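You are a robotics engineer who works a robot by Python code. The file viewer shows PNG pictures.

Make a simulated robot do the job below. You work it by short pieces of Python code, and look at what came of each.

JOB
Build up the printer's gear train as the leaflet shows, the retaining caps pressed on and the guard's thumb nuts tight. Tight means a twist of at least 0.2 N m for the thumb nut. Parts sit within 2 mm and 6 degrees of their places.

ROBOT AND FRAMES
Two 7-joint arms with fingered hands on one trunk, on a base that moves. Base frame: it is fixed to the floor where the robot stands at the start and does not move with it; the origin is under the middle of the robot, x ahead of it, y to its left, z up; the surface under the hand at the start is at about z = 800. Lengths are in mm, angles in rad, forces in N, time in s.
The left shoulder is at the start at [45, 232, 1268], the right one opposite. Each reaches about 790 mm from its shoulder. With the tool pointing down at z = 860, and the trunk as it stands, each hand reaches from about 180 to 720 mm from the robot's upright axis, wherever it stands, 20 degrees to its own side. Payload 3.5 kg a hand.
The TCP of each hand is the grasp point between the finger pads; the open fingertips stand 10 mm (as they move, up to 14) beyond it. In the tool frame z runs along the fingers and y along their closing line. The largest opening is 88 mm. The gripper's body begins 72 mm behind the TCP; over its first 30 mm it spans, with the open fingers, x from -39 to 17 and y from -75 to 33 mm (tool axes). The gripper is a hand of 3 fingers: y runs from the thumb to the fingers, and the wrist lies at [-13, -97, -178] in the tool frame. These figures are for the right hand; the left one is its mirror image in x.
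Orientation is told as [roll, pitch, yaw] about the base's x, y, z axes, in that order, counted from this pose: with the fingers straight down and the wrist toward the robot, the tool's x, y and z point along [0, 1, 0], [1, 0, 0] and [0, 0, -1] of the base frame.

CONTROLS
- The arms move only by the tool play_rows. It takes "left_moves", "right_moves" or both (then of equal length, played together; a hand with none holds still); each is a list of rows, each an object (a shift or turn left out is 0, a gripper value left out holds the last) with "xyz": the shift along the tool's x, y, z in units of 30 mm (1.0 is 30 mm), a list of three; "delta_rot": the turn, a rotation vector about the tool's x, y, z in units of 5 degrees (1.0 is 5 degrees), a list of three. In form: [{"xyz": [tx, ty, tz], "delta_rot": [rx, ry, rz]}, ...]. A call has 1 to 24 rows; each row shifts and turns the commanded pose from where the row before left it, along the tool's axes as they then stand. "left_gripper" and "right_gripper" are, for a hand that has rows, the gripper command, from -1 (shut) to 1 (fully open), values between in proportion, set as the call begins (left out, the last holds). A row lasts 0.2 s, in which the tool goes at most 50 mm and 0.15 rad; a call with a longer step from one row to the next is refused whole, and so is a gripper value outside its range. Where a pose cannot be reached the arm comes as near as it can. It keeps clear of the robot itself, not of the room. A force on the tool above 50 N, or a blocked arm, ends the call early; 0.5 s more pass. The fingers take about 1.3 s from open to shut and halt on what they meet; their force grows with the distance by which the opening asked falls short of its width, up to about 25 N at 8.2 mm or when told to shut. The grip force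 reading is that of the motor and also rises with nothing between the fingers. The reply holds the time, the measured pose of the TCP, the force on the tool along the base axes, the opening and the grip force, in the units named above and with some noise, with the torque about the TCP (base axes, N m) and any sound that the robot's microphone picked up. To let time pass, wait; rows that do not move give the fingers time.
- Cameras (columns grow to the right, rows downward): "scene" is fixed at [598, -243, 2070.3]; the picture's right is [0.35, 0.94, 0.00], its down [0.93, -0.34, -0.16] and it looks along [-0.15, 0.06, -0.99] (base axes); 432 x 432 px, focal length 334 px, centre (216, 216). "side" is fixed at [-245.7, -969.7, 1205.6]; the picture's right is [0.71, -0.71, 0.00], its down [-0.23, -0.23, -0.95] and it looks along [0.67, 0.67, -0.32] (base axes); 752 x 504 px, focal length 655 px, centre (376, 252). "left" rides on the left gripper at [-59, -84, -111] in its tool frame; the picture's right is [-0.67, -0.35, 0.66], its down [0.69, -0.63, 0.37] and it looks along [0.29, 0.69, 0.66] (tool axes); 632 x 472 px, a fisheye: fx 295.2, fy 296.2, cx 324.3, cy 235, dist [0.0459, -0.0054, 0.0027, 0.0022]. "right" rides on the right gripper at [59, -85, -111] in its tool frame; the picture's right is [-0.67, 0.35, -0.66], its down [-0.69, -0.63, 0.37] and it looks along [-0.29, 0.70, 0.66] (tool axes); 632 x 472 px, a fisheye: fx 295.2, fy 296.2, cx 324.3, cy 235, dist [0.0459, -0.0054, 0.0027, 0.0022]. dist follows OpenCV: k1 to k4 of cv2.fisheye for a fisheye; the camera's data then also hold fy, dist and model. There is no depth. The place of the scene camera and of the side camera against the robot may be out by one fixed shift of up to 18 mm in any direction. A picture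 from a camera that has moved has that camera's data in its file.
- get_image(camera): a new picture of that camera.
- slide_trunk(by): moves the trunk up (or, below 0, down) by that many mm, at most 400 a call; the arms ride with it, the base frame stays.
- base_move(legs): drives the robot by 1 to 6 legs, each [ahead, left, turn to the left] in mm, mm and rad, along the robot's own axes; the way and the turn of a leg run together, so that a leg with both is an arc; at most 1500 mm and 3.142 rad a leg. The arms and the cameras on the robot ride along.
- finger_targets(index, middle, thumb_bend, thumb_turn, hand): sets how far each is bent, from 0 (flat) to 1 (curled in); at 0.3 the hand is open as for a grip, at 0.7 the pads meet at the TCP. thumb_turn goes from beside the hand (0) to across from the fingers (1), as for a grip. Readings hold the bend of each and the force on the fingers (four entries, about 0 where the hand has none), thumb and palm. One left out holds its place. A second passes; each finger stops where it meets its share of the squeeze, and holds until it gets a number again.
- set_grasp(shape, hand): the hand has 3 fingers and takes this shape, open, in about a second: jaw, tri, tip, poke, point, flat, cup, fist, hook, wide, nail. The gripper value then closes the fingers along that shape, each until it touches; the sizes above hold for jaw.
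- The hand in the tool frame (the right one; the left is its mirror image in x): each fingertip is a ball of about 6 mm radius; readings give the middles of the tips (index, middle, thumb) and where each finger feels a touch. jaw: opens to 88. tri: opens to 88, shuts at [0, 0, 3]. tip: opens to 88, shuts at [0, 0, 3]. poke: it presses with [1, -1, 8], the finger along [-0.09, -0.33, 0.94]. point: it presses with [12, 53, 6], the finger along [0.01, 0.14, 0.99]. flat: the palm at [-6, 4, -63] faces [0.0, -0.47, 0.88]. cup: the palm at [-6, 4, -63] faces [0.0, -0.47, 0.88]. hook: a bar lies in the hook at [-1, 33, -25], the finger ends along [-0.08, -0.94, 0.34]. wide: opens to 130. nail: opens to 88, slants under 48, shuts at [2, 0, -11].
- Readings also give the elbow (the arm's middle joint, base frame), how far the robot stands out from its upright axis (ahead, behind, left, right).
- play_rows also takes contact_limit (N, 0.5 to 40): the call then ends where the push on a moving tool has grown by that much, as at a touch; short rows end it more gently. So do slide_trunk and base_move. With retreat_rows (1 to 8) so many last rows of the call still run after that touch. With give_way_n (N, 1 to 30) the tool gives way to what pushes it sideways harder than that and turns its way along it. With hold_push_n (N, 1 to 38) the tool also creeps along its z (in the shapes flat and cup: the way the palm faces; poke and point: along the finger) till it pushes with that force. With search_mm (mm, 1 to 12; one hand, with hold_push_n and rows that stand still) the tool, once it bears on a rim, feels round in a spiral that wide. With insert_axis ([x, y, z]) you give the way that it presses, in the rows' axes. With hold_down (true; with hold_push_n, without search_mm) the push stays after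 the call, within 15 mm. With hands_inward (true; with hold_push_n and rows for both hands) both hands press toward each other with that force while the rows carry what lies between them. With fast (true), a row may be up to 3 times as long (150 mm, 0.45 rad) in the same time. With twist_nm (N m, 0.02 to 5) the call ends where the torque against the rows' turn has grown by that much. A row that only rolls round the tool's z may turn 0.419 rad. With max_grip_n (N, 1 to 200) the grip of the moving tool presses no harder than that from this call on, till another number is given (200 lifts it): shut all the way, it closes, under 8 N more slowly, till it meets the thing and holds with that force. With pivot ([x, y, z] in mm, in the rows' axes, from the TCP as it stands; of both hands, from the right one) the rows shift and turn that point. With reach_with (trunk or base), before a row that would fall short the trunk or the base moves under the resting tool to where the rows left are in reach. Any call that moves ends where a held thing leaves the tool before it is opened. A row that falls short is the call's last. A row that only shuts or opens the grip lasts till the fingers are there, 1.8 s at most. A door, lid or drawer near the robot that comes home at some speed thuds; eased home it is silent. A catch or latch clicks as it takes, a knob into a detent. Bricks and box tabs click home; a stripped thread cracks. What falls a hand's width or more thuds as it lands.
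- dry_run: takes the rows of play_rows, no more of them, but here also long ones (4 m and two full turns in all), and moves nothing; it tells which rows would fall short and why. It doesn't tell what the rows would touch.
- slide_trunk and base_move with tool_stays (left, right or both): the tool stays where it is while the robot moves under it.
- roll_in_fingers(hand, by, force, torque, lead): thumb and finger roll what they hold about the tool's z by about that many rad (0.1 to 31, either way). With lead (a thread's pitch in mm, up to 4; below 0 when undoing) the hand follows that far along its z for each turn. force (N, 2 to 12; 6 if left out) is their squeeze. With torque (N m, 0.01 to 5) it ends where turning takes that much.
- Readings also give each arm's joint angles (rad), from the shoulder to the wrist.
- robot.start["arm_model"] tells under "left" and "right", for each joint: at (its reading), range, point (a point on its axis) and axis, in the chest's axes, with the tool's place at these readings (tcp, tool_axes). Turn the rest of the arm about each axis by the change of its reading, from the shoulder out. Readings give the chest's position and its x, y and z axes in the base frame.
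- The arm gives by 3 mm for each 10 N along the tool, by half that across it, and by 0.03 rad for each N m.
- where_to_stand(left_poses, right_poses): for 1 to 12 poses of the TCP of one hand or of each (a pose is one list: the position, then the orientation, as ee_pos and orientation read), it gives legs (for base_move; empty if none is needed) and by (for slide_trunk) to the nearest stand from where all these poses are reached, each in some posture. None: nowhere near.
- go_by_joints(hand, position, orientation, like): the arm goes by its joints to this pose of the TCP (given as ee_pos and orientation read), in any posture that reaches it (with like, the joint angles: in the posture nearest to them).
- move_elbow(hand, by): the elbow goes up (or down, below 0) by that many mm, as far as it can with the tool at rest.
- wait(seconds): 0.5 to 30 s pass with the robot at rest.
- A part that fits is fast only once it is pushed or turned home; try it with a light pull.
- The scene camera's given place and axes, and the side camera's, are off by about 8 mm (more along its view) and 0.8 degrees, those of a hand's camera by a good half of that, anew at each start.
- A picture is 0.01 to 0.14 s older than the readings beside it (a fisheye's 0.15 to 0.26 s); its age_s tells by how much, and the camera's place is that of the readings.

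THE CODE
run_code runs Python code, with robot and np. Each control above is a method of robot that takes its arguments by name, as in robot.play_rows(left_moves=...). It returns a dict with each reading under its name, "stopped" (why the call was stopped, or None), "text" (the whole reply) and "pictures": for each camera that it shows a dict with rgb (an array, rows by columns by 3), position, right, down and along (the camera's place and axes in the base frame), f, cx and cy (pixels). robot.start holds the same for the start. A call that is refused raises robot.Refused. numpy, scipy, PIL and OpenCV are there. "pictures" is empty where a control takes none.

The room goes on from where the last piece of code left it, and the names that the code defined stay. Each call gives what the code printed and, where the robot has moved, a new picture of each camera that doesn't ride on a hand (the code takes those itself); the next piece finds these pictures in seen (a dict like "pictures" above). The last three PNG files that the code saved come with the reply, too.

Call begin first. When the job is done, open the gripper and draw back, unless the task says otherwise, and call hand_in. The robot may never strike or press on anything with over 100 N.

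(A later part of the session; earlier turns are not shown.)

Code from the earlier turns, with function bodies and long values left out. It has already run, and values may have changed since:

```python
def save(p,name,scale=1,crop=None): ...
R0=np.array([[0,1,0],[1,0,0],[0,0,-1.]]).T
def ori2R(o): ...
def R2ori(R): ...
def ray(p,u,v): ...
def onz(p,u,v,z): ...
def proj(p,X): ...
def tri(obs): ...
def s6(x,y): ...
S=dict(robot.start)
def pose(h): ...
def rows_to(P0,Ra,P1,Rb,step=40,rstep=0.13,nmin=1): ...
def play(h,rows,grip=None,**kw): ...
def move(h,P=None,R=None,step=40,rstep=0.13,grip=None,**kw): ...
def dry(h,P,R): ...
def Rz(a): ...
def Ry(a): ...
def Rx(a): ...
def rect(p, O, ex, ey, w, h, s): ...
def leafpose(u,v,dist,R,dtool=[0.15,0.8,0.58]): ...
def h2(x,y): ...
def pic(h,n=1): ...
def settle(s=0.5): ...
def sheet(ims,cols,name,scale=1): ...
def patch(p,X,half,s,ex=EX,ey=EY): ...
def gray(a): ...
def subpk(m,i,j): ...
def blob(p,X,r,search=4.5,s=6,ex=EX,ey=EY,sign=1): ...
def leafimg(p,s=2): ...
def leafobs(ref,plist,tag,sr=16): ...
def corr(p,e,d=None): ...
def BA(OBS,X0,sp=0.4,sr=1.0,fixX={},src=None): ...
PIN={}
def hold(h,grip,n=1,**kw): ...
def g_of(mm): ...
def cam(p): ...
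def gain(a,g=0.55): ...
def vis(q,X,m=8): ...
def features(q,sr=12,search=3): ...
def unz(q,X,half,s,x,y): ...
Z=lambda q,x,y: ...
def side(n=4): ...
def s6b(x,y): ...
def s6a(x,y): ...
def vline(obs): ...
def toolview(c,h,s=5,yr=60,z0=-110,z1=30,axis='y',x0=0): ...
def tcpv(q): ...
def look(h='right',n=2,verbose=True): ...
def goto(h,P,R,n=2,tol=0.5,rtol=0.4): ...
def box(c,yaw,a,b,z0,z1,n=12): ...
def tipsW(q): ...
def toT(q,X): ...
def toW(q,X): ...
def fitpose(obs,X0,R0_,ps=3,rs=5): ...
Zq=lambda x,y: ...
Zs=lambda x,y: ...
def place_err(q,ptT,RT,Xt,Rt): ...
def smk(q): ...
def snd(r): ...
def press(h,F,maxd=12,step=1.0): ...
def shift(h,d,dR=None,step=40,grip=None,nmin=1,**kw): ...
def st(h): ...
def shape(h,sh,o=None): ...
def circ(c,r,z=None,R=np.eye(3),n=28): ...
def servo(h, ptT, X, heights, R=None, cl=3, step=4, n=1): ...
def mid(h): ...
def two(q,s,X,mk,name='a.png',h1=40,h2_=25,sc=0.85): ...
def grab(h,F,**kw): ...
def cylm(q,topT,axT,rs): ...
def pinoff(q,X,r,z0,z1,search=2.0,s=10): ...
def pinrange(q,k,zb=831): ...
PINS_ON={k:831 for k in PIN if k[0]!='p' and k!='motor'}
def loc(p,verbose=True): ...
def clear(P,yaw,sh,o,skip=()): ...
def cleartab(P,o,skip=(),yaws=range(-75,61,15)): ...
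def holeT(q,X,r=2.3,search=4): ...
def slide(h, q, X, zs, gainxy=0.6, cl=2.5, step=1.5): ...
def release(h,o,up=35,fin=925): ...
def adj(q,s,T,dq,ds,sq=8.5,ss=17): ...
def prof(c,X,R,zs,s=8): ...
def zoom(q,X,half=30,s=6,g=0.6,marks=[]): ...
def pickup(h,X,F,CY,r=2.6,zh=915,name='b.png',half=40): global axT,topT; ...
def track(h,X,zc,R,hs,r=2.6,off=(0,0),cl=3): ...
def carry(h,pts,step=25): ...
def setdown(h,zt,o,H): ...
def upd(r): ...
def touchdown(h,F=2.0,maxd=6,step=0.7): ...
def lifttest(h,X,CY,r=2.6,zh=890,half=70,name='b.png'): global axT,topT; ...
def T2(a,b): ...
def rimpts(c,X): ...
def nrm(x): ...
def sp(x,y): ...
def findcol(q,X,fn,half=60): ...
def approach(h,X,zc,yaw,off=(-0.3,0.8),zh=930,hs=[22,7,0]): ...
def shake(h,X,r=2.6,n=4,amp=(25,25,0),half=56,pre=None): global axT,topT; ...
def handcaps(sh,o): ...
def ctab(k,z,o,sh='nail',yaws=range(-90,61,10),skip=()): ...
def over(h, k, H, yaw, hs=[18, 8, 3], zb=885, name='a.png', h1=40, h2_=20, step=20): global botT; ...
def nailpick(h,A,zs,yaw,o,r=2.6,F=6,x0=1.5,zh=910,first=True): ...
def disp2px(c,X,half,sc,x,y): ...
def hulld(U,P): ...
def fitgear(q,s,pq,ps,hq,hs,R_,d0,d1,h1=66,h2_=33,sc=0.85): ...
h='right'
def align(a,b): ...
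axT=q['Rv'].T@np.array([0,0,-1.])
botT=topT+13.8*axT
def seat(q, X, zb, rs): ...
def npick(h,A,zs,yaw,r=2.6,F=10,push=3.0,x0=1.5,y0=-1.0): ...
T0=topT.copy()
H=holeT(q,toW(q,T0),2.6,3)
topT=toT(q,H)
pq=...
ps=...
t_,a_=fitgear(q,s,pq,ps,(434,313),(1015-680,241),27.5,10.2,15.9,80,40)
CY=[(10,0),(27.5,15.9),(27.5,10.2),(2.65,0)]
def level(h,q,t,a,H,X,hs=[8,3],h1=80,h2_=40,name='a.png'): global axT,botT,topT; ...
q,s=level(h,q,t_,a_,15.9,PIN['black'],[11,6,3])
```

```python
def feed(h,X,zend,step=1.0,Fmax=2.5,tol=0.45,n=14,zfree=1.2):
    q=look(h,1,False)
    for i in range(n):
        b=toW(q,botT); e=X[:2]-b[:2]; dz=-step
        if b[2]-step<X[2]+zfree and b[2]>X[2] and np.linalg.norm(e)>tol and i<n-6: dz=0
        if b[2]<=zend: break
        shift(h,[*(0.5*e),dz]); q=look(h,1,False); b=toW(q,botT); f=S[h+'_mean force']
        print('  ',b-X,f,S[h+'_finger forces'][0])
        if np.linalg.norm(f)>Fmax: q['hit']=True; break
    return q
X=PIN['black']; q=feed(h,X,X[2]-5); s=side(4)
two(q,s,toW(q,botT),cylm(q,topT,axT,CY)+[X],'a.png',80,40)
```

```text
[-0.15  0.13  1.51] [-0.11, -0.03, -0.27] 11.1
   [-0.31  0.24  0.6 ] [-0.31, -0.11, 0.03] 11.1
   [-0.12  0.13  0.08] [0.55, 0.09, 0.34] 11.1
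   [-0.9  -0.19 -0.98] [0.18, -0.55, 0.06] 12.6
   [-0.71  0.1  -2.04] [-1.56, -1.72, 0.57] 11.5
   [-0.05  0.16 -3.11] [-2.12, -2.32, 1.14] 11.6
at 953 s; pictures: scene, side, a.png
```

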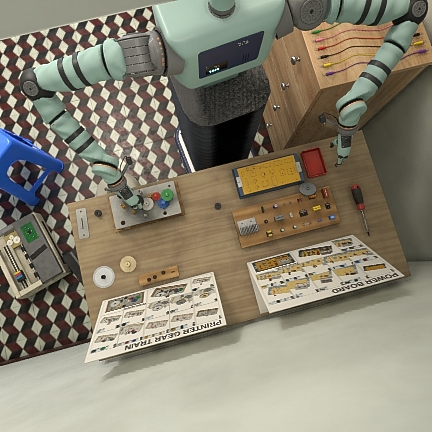

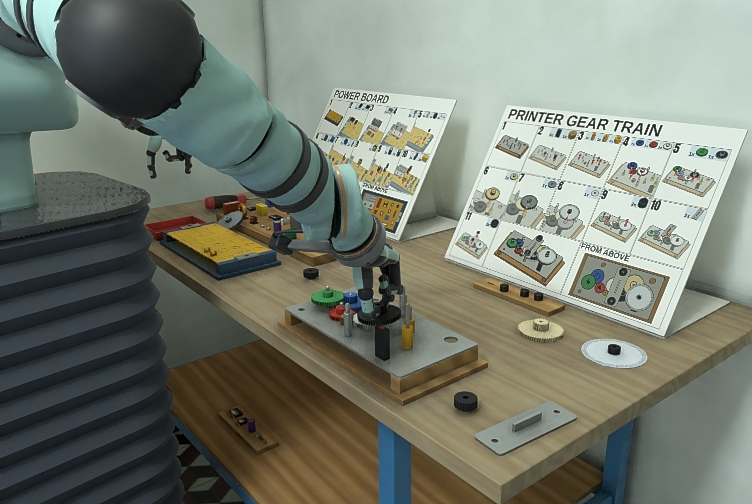

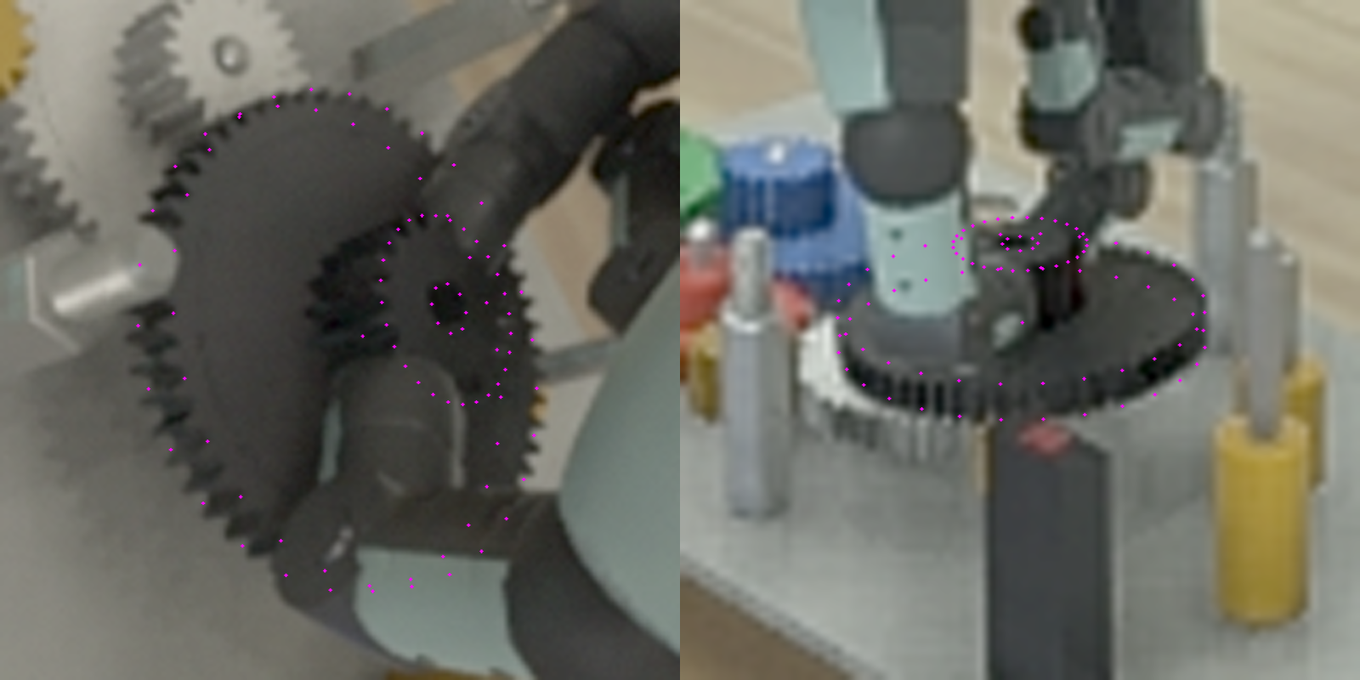

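```python
def sink(h,X,zend,step=1.5,Fz=3.0,k=0.22,n=20):
    f=np.array(S[h+'_mean force'])
    for i in range(n):
        lat=np.linalg.norm(f[:2]); d=k*f[:2] if lat>0.7 else np.zeros(2)
        shift(h,[*np.clip(d,-1,1),-step if lat<2.5 else 0]); q=look(h,1,False); b=toW(q,botT); f=np.array(S[h+'_mean force'])
        print('  ',b[:2]-X[:2],b[2].round(1),f,S[h+'_finger forces'][0])
        if f[2]>Fz or b[2]<=zend: break
    return q
q=sink(h,X,838); s=side(4)
two(q,s,toW(q,botT),cylm(q,topT,axT,CY)+[X],'a.png',80,40)
```

```text
[-0.23 -0.28] 854.0 [ 0.14 -0.75 -0.16] 12.2
   [-1.2   0.09] 853.6 [ 0.05 -0.49 -0.15] 12.9
   [-0.56  0.54] 851.5 [ 0.25 -1.32  0.32] 13.1
   [-0.49  0.06] 849.8 [ 0.17 -0.55  0.25] 13.4
   [-0.13 -0.15] 847.9 [-1.67  0.45 -0.25] 11.6
   [-0.61  0.3 ] 847.1 [-0.05 -0.19  0.06] 12.4
   [-1.02 -0.38] 845.5 [ 0.94 -0.42  0.03] 12.8
   [-0.32 -0.07] 844.0 [-0.81  0.31 -0.3 ] 11.9
   [-0.3  -0.47] 842.0 [ 0.32 -0.34  0.41] 12.7
   [-0.27 -0.61] 841.6 [-2.32  0.71  0.14] 11.5
   [-0.49 -0.36] 841.0 [-2.24  0.06  2.27] 12.3
   [-0.75 -0.06] 840.6 [-1.   -0.92  5.45] 14.0
at 965 s; pictures: scene, side, a.png
```

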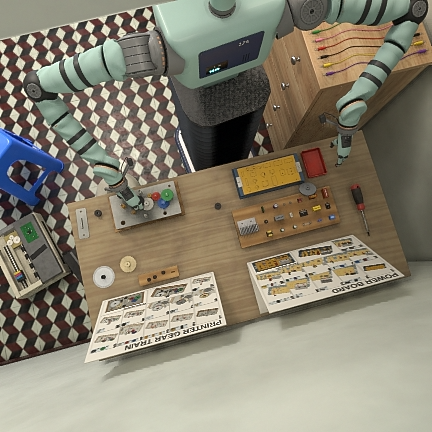

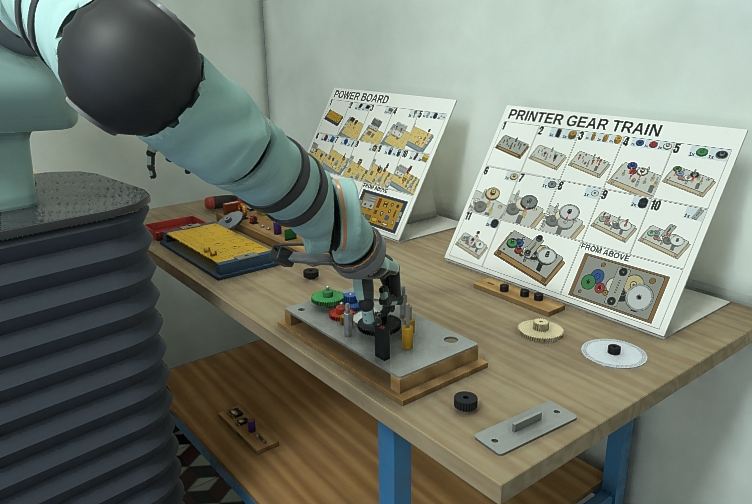

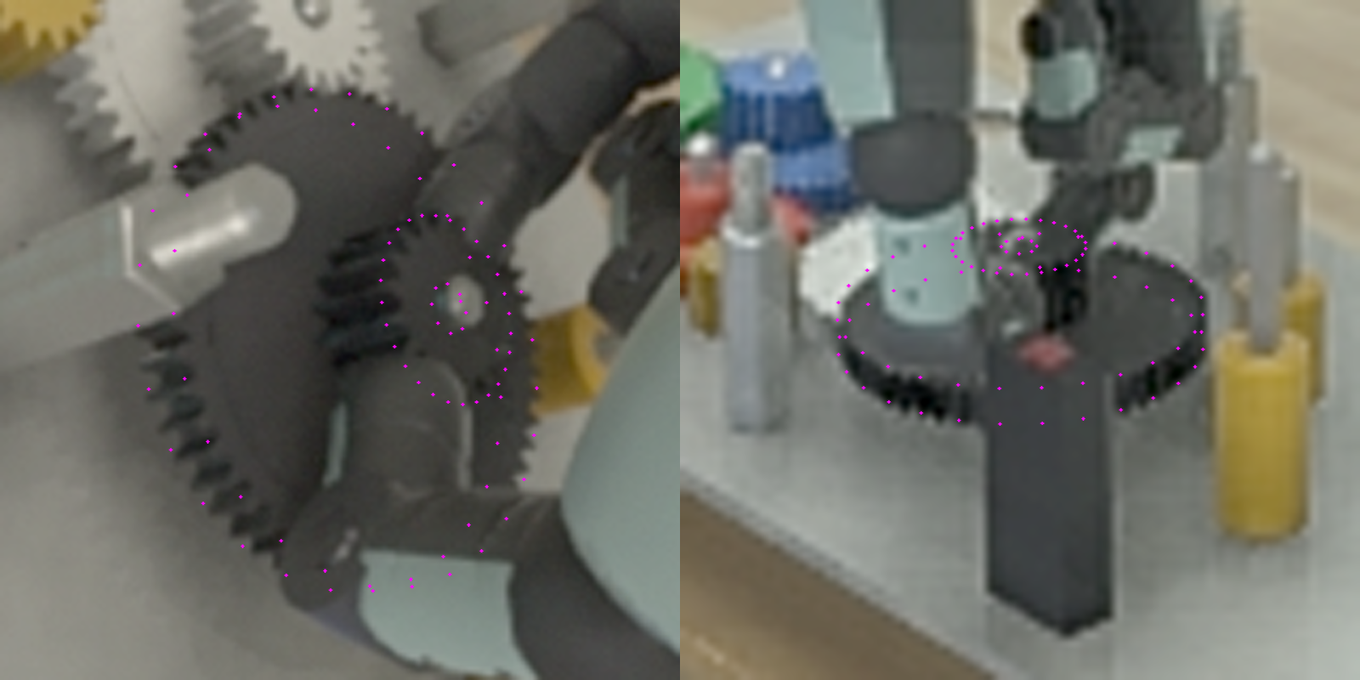

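```python
shift(h,[0,0,0.8]); q=release(h,29,up=40,fin=None); s=side(4)
mk=seat(q,PIN['black'],840,[(27.5,0),(27.5,5.7),(10,15.9)])+[PIN['black']]
two(q,s,PIN['black']-[0,0,10],mk,'b.png',66,33,0.8)
ctab('beige',849+15.9-14.5,29,'nail',skip=['spBe','beigeG','beigeH'])
shift(h,[0,0,930-pose(h)[0][2]])
A=np.array([487.3,-548.2,816.3]); yaw=0; R=Rz(yaw)@R0
hold(h,g_of(33),3); print(dry(h,[A[0],A[1],930],R).split('\n')[0])
q=approach(h,A,806.1+7.2,yaw,off=(1.5,-2),zh=930,hs=[24,12]); s=side(4)
A=holeT(q,A,2.6); CY=[(11,0),(30.5,15.9),(30.5,10.2),(2.65,0)]
two(q,s,A,seat(q,A,800.4,[(30.5,0),(30.5,5.7),(11,15.9),(2.65,15.9)]),'a.png',80,40,0.8); print(S[h+'_elbow'])
```

```text
released 33.6 [-0.02, 0.21, 0.45]
beige -90:10(blackG) -80:10(blackG) -70:5(blackH) -60:2(blackH) -50:0(black) -40:-1(black) -30:1(blackH) -20:2(blackH) -10:6(blackH) 0:10(blackG) 10:8(spGr) 20:2(grey) 30:-5(grey) 40:-8(grey) 50:-3(grey) 60:4(grey)
every row is in reach
  at [ 0.03 -0.37 23.77] d [0.17 0.11 0.07] F [-0.1, 0.18, 0.21]
  at [ 0.32  0.39 12.48] d [-0.49  0.21 -0.72] F [-0.02, -0.03, 0.19]
  hole (array([ 487.96, -548.22,  816.3 ]), 42.5)
[136.7, -489.9, 1116.3]
at 980 s; pictures: scene, side, b.png, a.png
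```

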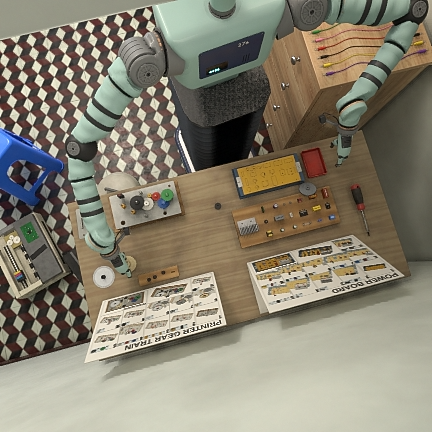

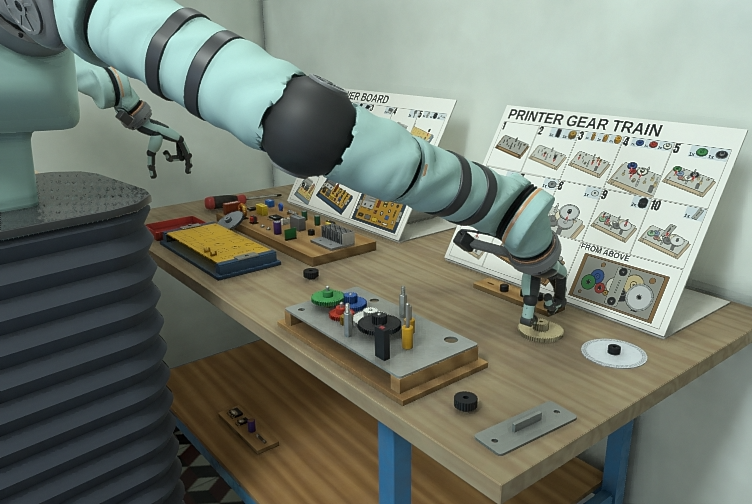

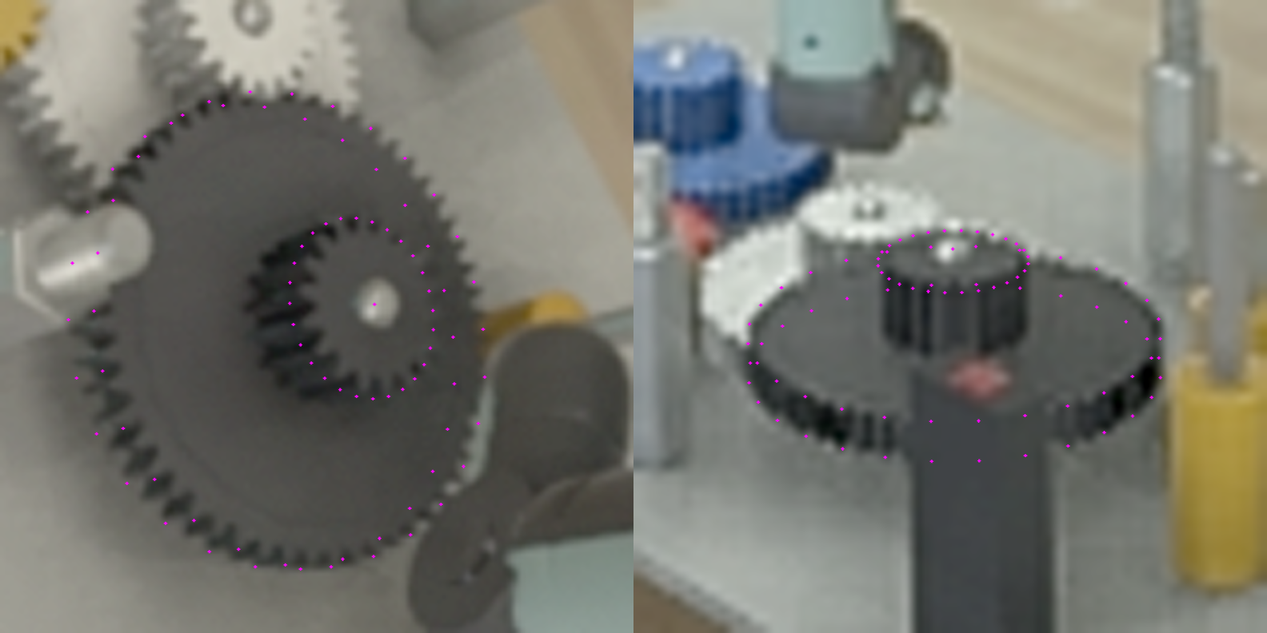

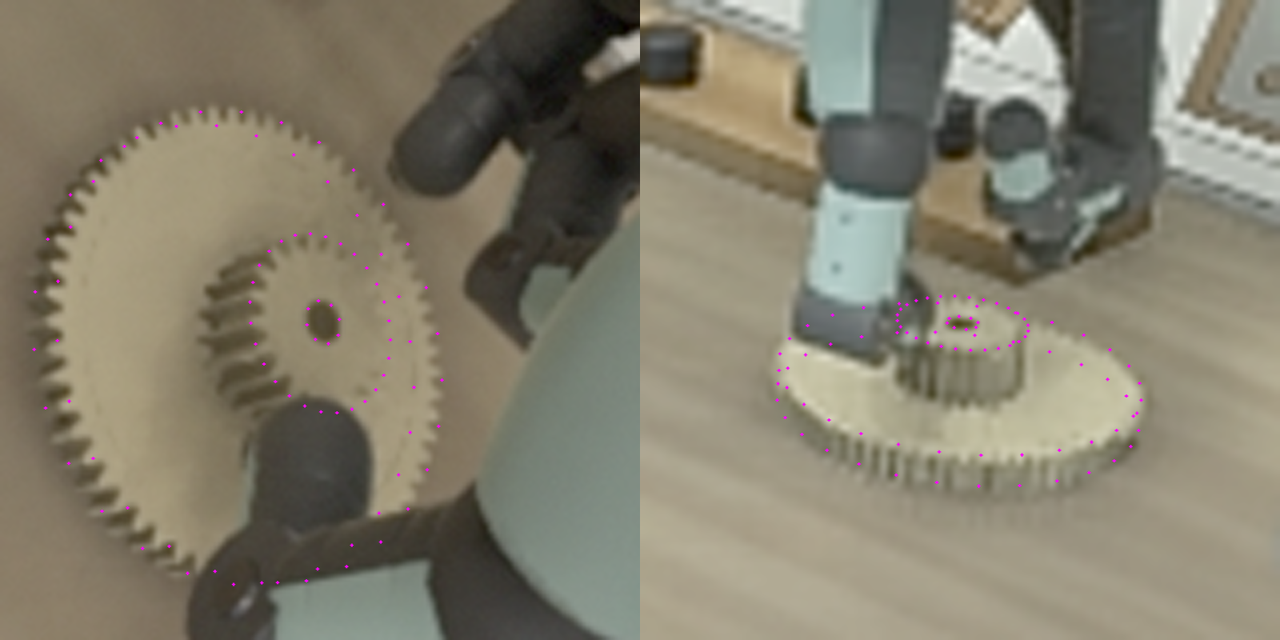

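```python
CY=[(11,0),(31,15.9),(31,10.2),(2.65,0)]
A=npick(h,A,806.1,0,y0=-2,x0=1.5)
q=look(h,1,False); T0=toT(q,A); T0[1]=mid(h)[1]; A2=holeT(q,toW(q,T0),2.6,4)
shake(h,A2,n=2,amp=(-20,0,0),half=70)
```

```text
hole (array([ 487.92, -548.2 ,  816.3 ]), 47.7)
  at [-0.65 -0.06  5.56] [-0.08, 0.09, -0.39]
  hole (array([ 487.97, -548.29,  816.3 ]), 41.0)
  at [ 0.03 -0.16  0.14] [-0.08, 0.11, -0.14]
  hole (array([ 487.92, -548.13,  816.3 ]), 33.5)
in tool [  1.8   -2.08 -13.31] tips z [813.24 842.74 813.66]
   z [488.3, -551.1, 803.5] [0.12, 0.37, 0.56] [0.0, 0.0, 0.0, 0.0, 0.1, 0.1] None
   z [489.4, -549.8, 802.8] [-0.27, -0.43, 1.19] [1.4, 0.1, 0.0, 0.0, 0.0, 0.0] [[3.8, 19.5, -3.6], None, None]
   z [489.8, -549.6, 801.9] [0.25, -0.74, 2.66] [2.5, 0.0, 0.0, 0.0, 0.1, 0.1] [[3.9, 19.8, -4.5], None, None]
11.1 [[2.0, 9.2, -10.6], [-7.2, -2.4, -48.8], [1.8, -16.9, -11.1]] [14.2, 0.0, 0.0, 0.0, 14.2, 0.0] [[1.9, 6.8, -6.5], None, [2.6, -13.2, -9.2]] [-0.75, 0.28, 4.55]
  hole (array([ 485.95, -546.56,  816.29]), 35.4)
  hole (array([ 485.93, -546.58,  816.29]), 34.9)
start [  3.16  -3.89 -14.56]
3.6 [-0.7   0.27  0.  ] [12.7, 0.0, 0.1, 0.1, 11.3, 0.1] [1.4, 9.3, -10.4] [0.8, -16.6, -10.5] [[1.8, 5.7, -7.3], None, [2.5, -12.9, -8.0]]
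6.4 [-0.78  0.29  0.01] [12.4, 0.0, 0.0, 0.0, 11.3, 0.0] [2.6, 8.9, -10.5] [0.8, -16.6, -10.5] [[0.9, 5.4, -6.6], None, [2.2, -13.0, -7.9]]
at 997 s; pictures: scene, side, a.png
```

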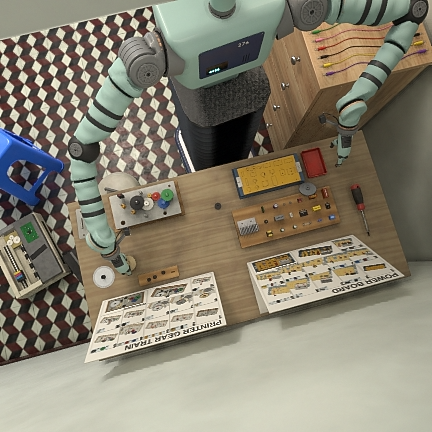

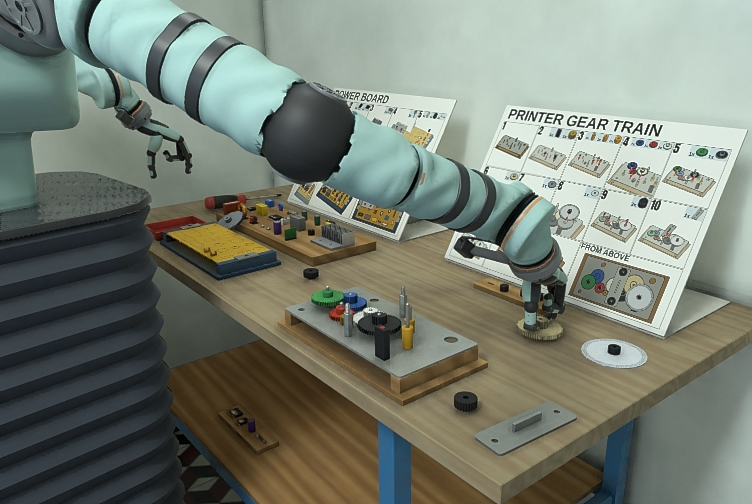

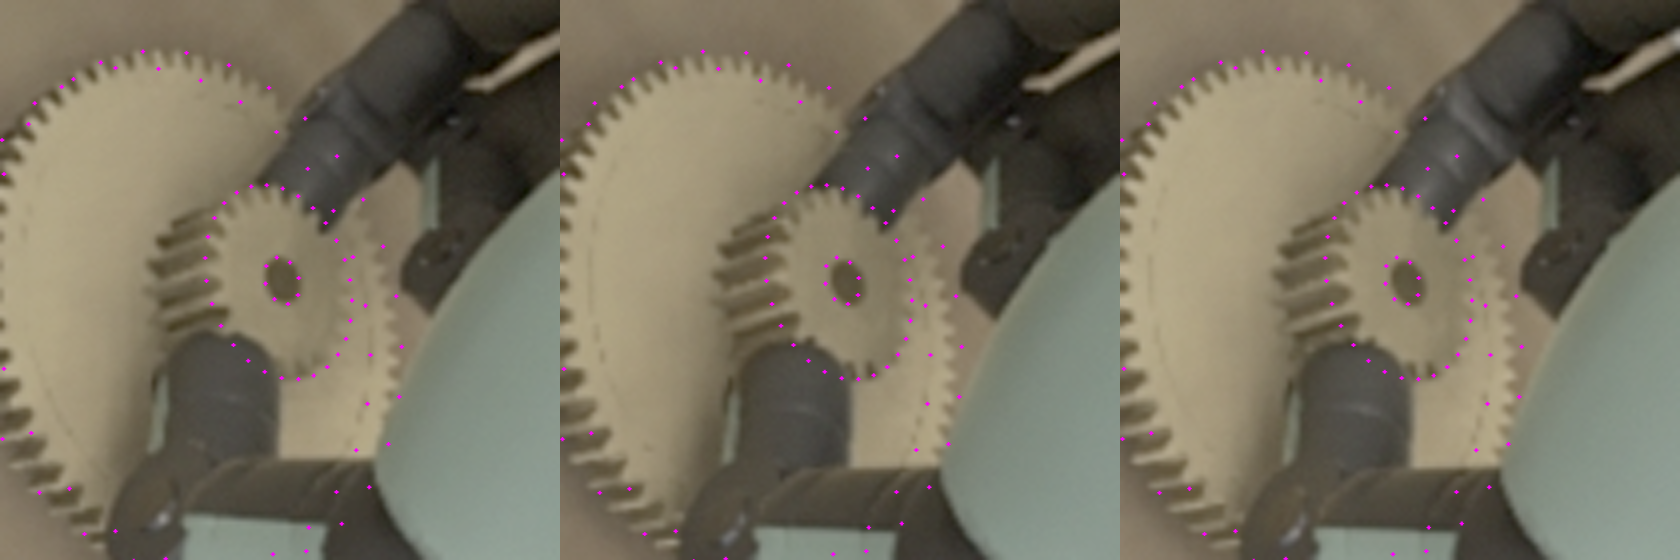

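```python
q=look(h,1,False); topT=toT(q,holeT(q,toW(q,topT),2.6,3))
PINS_ON.pop('beige',None)
shift(h,[0,0,20],step=8)
q,s=over(h,'beige',15.9,0,hs=[26,12],zb=908,h1=80,h2_=40,step=18)
```

```text
hole (array([ 486.06, -547.89,  820.94]), 33.7)
  at [-0.12 -0.24 25.47] d [-0.39  0.24 -0.18] F [-0.11, 0.01, -0.55]
  at [ 0.36 -0.17 12.26] d [-0.8   0.21 -0.4 ] F [-0.06, 0.16, -0.6]
elbow [7.9, -539.5, 1238.1] [10.8, 0.1, 0.0, 0.0, 10.7, 0.0]
at 1006 s; pictures: scene, side, a.png
```

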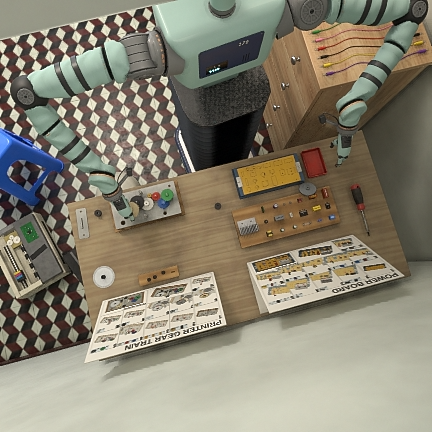

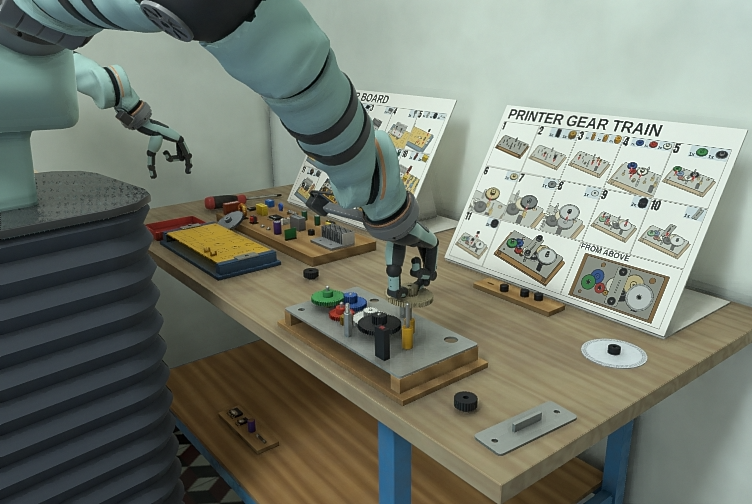

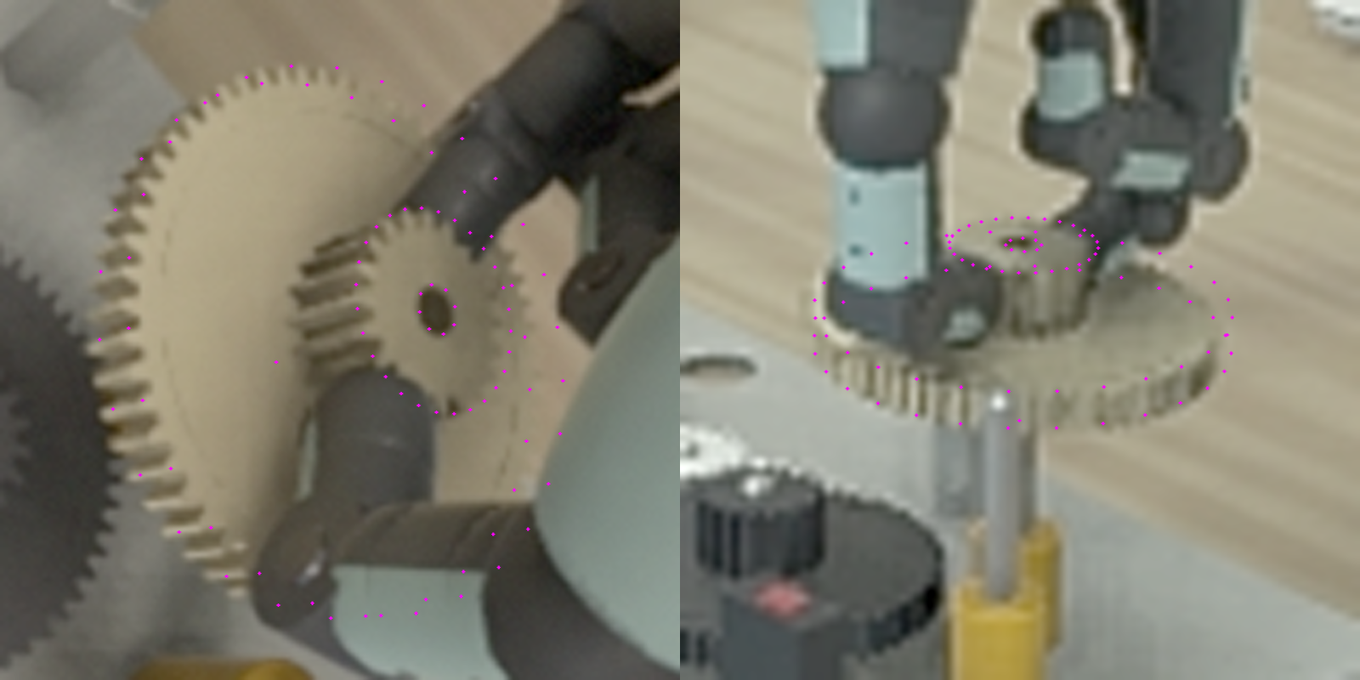

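```python
pq=[(295,66),(245,75),(200,105),(160,145),(120,185),(100,260),(90,350),(100,415),(130,490),(165,535),(205,580),(235,597),(375,90),(425,135),(510,245),(530,305),(543,370),(546,420)]
ps=[(x-680,y) for x,y in [(815,325),(828,370),(880,402),(960,424),(1040,430),(1120,423),(1185,400),(1215,370),(1218,330),(1190,290),(1150,268)]]
t_,a_=fitgear(q,s,pq,ps,(436,310),(1018-680,242),31,10.2,15.9,80,40)
print(t_,toW(q,t_+15.9*a_)-PIN['beige'], q['Rv']@a_)
q,s=level(h,q,t_,a_,15.9,PIN['beige'],[10,4])
```

```text
shift [ 0.2  -1.41 -0.33] axis [ 0.05 -0.06  1.  ] tilt 4.8 dr 0.13 rms 1.58
[  2.57  -5.03 -14.89] [-1.91  0.76 12.65] [-0.06  0.06 -1.  ]
  at [ 0.01 -0.9   8.93] d [0.46 0.43 0.35] F [0.39, -0.29, 0.05]
  at [-0.6   0.56  4.59] d [-0.55  0.27  0.28] F [-0.12, 0.12, -0.3]
tilt 0.15 [11.2, 0.1, 0.0, 0.0, 11.6, 0.0]
at 1009 s; pictures: scene, side, a.png
```

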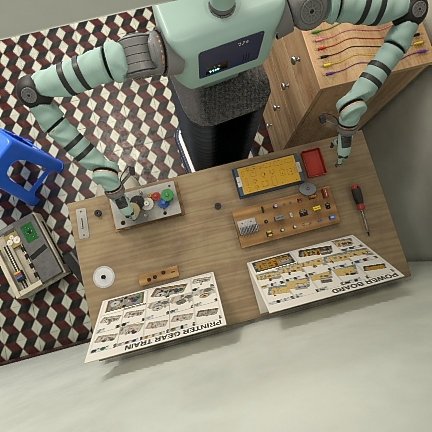

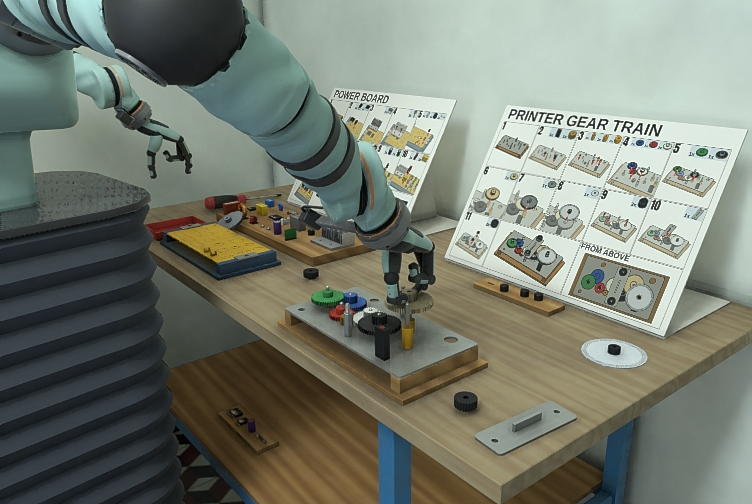

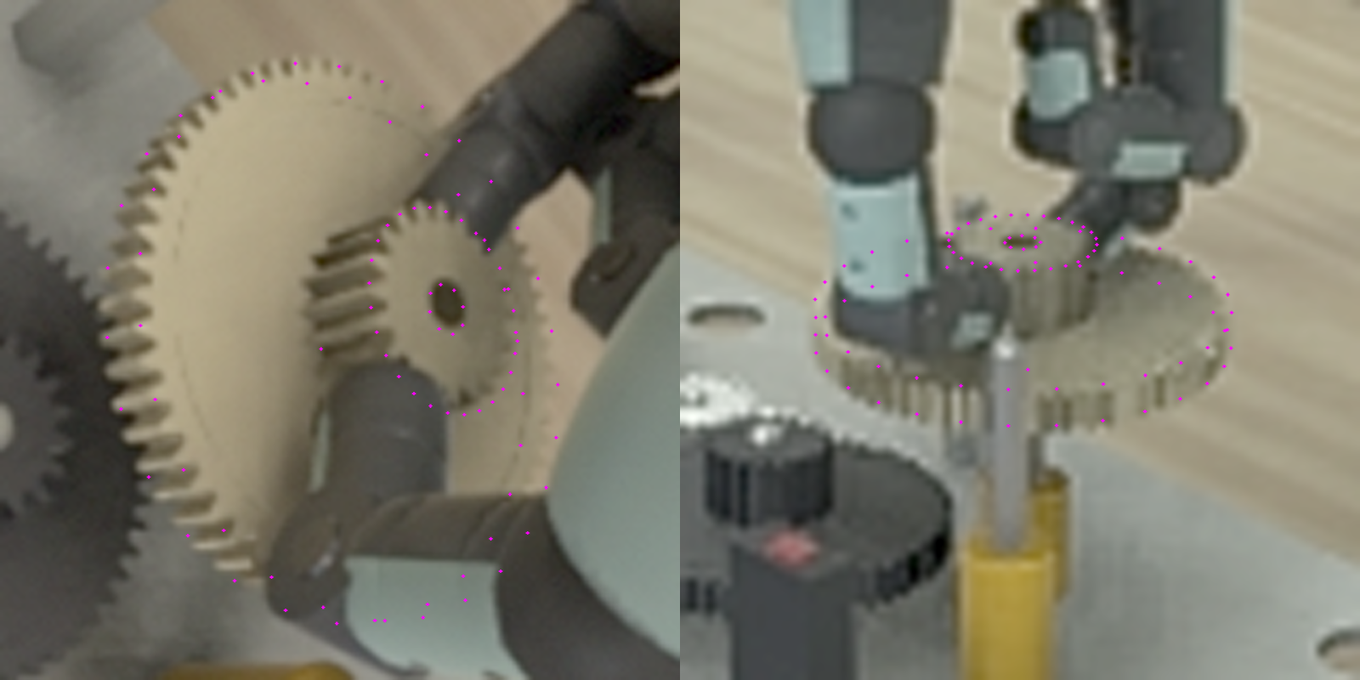

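```python
X=PIN['beige']; q=feed(h,X+[-0.2,0,0],X[2]-4)
f=np.array(S[h+'_mean force'])
if f[2]<2 and toW(q,botT)[2]<X[2]-1.5: q=sink(h,X,847)
s=side(4); two(q,s,toW(q,botT),cylm(q,topT,axT,CY)+[X],'a.png',80,40)
```

```text
[-0.96 -0.2   3.75] [0.12, -0.12, -0.4] 6.9
   [0.24 0.69 2.52] [0.14, 0.43, -0.5] 7.7
   [0.32 0.41 1.82] [0.07, 0.05, -0.02] 9.6
   [-0.33  0.18  2.45] [-0.35, -0.15, 0.97] 10.6
   [-0.45 -0.07  1.73] [-0.37, -0.65, 1.18] 10.9
   [-0.47 -0.07  1.72] [-0.61, -0.61, 1.26] 10.9
   [-0.48 -0.08  1.72] [-0.23, -0.43, 0.83] 10.8
   [-0.47 -0.08  1.71] [-0.6, -0.54, 0.82] 10.9
   [-0.22  0.29  1.65] [-2.12, -1.37, 2.03] 10.7
at 1018 s; pictures: scene, side, a.png
```

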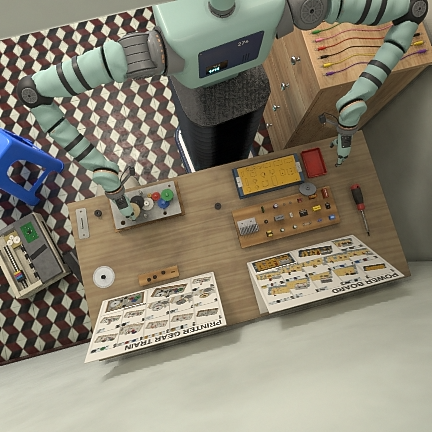

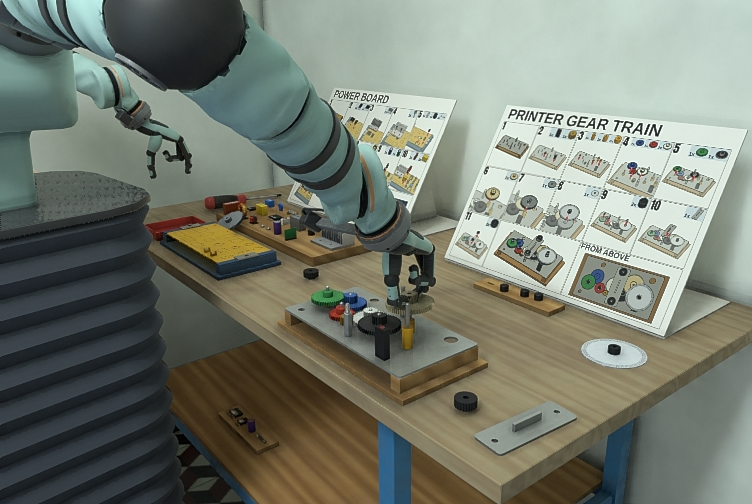

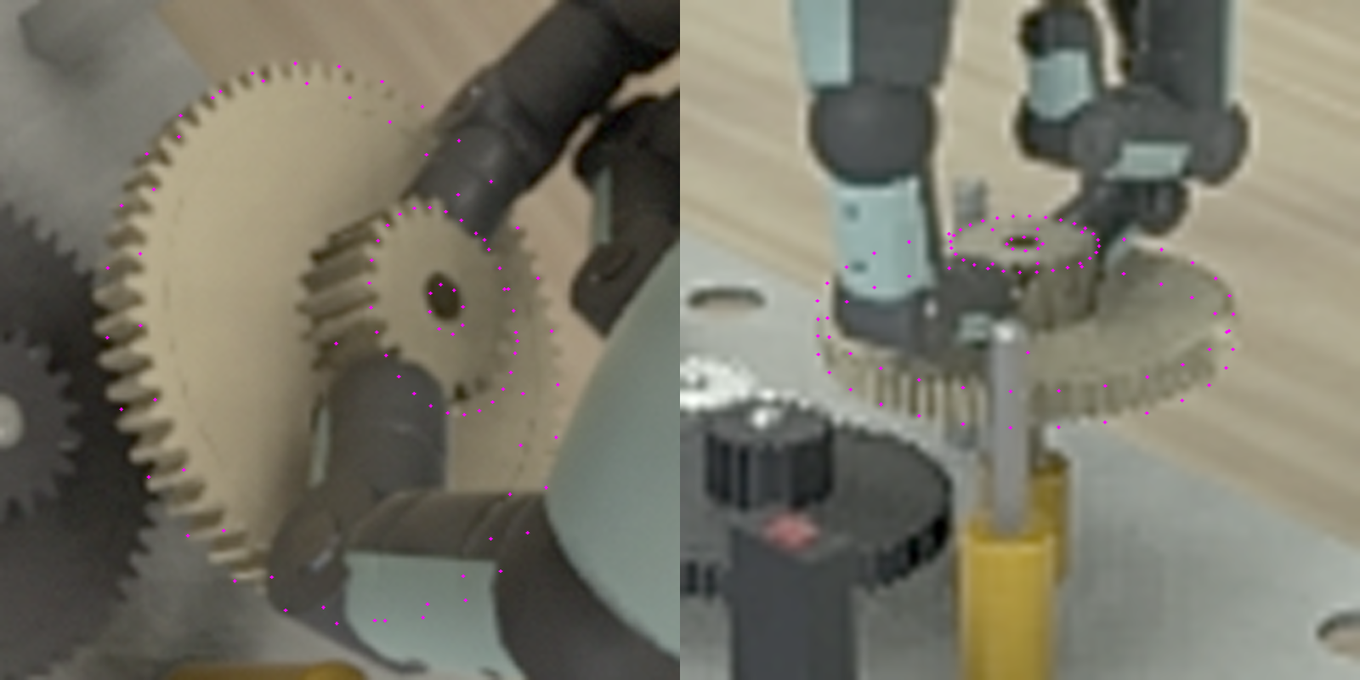

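```python
pq=[(305,62),(250,72),(200,105),(155,150),(120,205),(95,295),(98,360),(115,420),(150,490),(185,530),(215,560),(245,583),(395,88),(435,135),(515,228),(545,300),(560,355),(560,400)]
ps=[(x-680,y) for x,y in [(818,330),(830,372),(880,403),(960,421),(1050,422),(1130,412),(1195,385),(1232,345),(1232,305),(1200,265),(1150,250)]]
t_,a_=fitgear(q,s,pq,ps,(443,297),(1020-680,242),31,10.2,15.9,80,40)
print(t_,toW(q,t_+15.9*a_)-PIN['beige'],toW(q,t_)-PIN['beige'], q['Rv']@a_,S[h+'_fingertips'],S[h+'_touch'],S[h+'_moment'])
two(q,s,toW(q,botT),cylm(q,t_,a_,CY)+[PIN['beige'],PIN['grey'],PIN['black']],'a.png',80,40)
```

```text
shift [0.85 0.33 0.32] axis [ 0.01 -0.07  1.  ] tilt 2.6 dr -0.12 rms 1.42
[  3.42  -4.7  -14.57] [-0.18  0.43  1.32] [-0.04  1.15 17.2 ] [-0.01 -0.05 -1.  ] [[3.1, 7.7, -9.4], [-6.9, -2.6, -49.1], [0.9, -16.4, -11.2]] [[1.9, 4.9, -9.8], None, [2.2, -12.8, -7.5]] [-0.04, 0.02, 0.02]
at 1018 s; pictures: a.png
```

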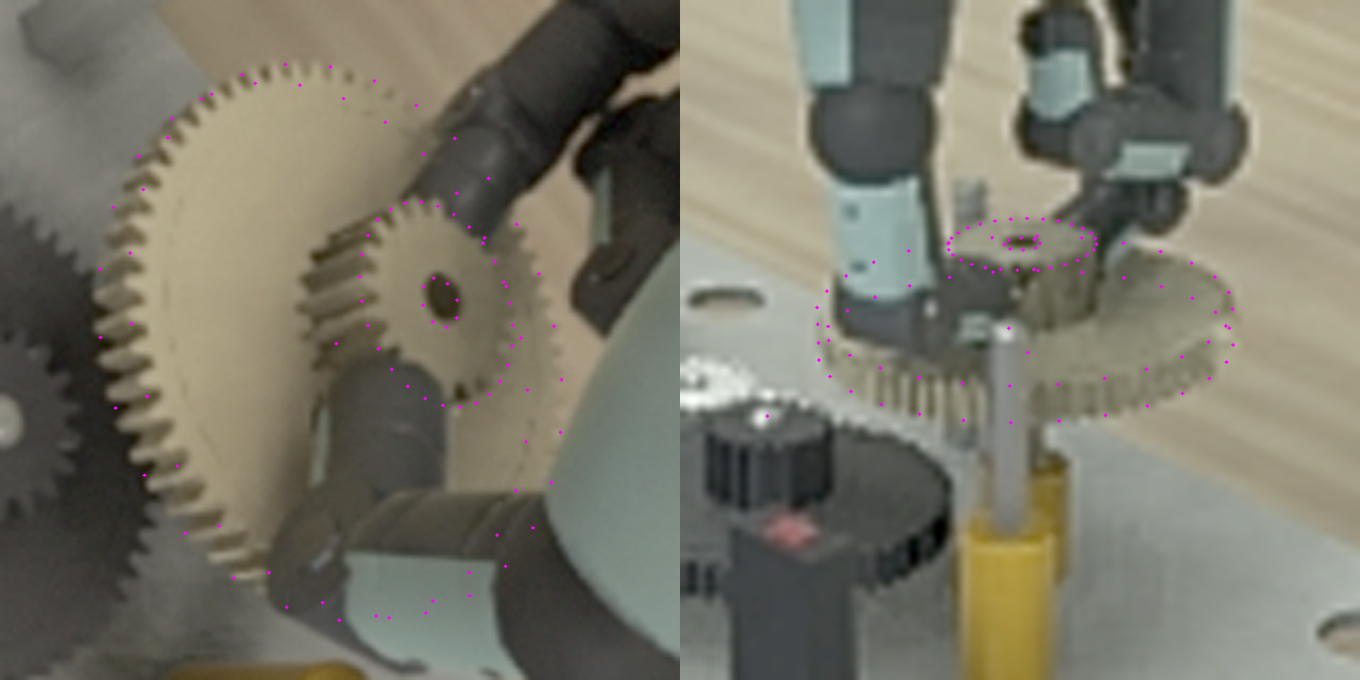

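```python
topT,axT=t_.copy(),a_.copy(); botT=topT+15.9*axT
shift(h,[-0.5,-0.9,0.3]); q=look(h,1,False); print(toW(q,botT)-X,toW(q,topT)-X,S[h+'_mean force'])
for i in range(5):
    f=np.array(S[h+'_mean force']); d=0.25*f[:2] if np.linalg.norm(f[:2])>0.7 else [0,0]
    shift(h,[*d,-0.8]); q=look(h,1,False); print(toW(q,botT)-X,S[h+'_mean force'],S[h+'_finger forces'][0])
    if S[h+'_mean force'][2]>2.5: break
s=side(4); two(q,s,toW(q,botT),cylm(q,topT,axT,CY)+[X],'a.png',80,40)
```

```text
[-0.88  0.21  0.07] [-0.73  0.92 15.95] [0.06, -0.02, -0.08]
[-0.84  0.11  0.04] [0.2, 0.1, -0.54] 10.9
[-0.25 -0.58 -1.  ] [-1.16, 0.4, 0.11] 10.2
[-0.24 -1.33 -1.46] [-1.89, 1.0, 0.45] 9.9
[-0.62 -1.09 -2.06] [-0.51, 0.21, -0.28] 11.2
[-0.64 -1.16 -3.09] [-0.31, 0.01, 0.13] 11.5
at 1024 s; pictures: scene, side, a.png
```

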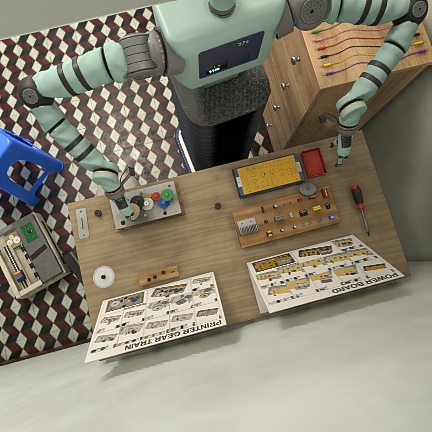

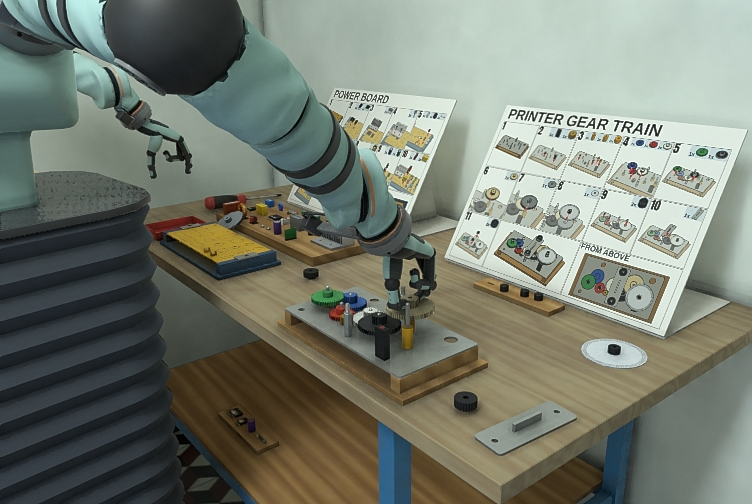

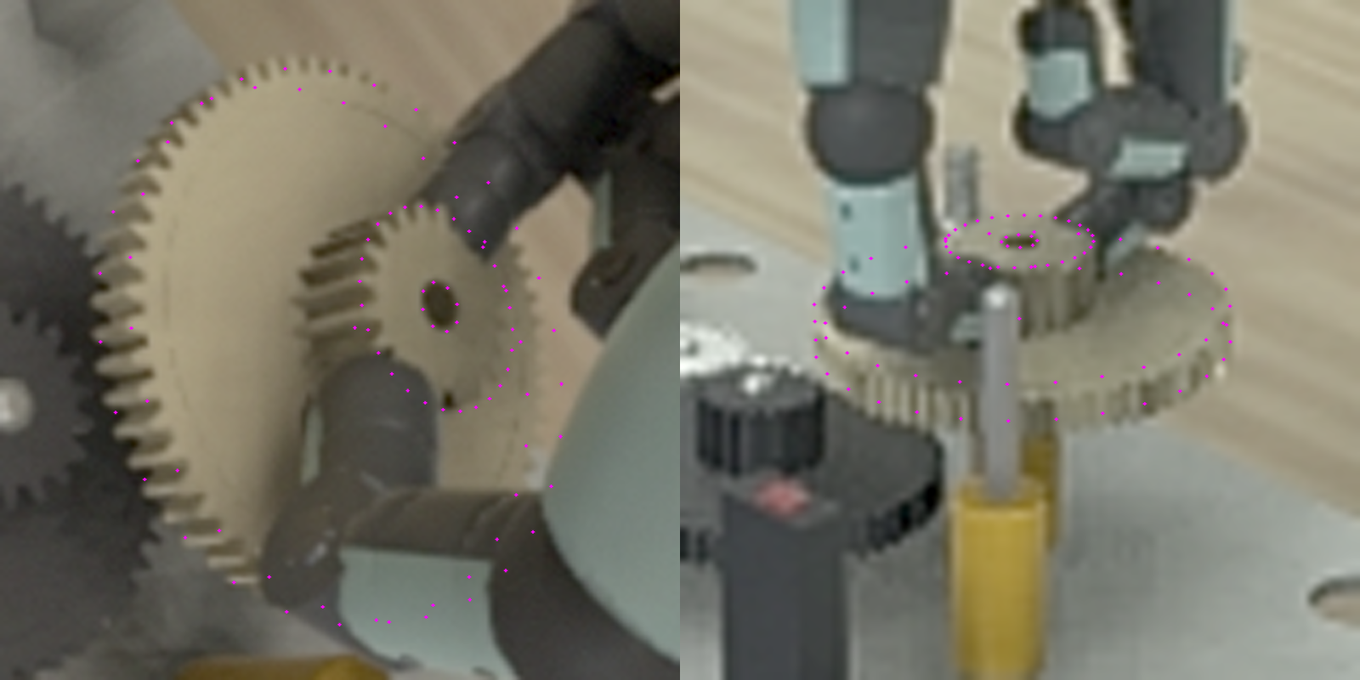

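```python
q=sink(h,X,847); s=side(4); two(q,s,toW(q,botT),cylm(q,topT,axT,CY)+[X],'a.png',80,40)
```

```text
[-0.72 -0.96] 862.1 [-0.19  0.06 -0.54] 11.4
   [-0.82 -0.58] 860.4 [ 0.    0.35 -0.35] 12.6
   [-0.76 -0.55] 858.8 [ 0.42  0.12 -0.34] 12.7
   [-1.   -0.43] 855.8 [ 0.35  0.36 -0.22] 12.6
   [-0.97 -0.65] 855.1 [ 0.26  0.34 -0.48] 12.8
   [-0.62 -0.74] 853.4 [-0.02  0.23 -0.27] 12.7
   [-0.73 -0.54] 852.4 [ 0.22  0.16 -0.42] 12.7
   [-0.41 -0.58] 850.2 [ 0.09 -0.23 -0.24] 12.9
   [-0.6  -0.64] 849.8 [-0.21 -0.21  2.82] 13.5
   [-0.65 -0.02] 849.4 [-0.73 -1.33  5.2 ] 13.5
at 1034 s; pictures: scene, side, a.png
```

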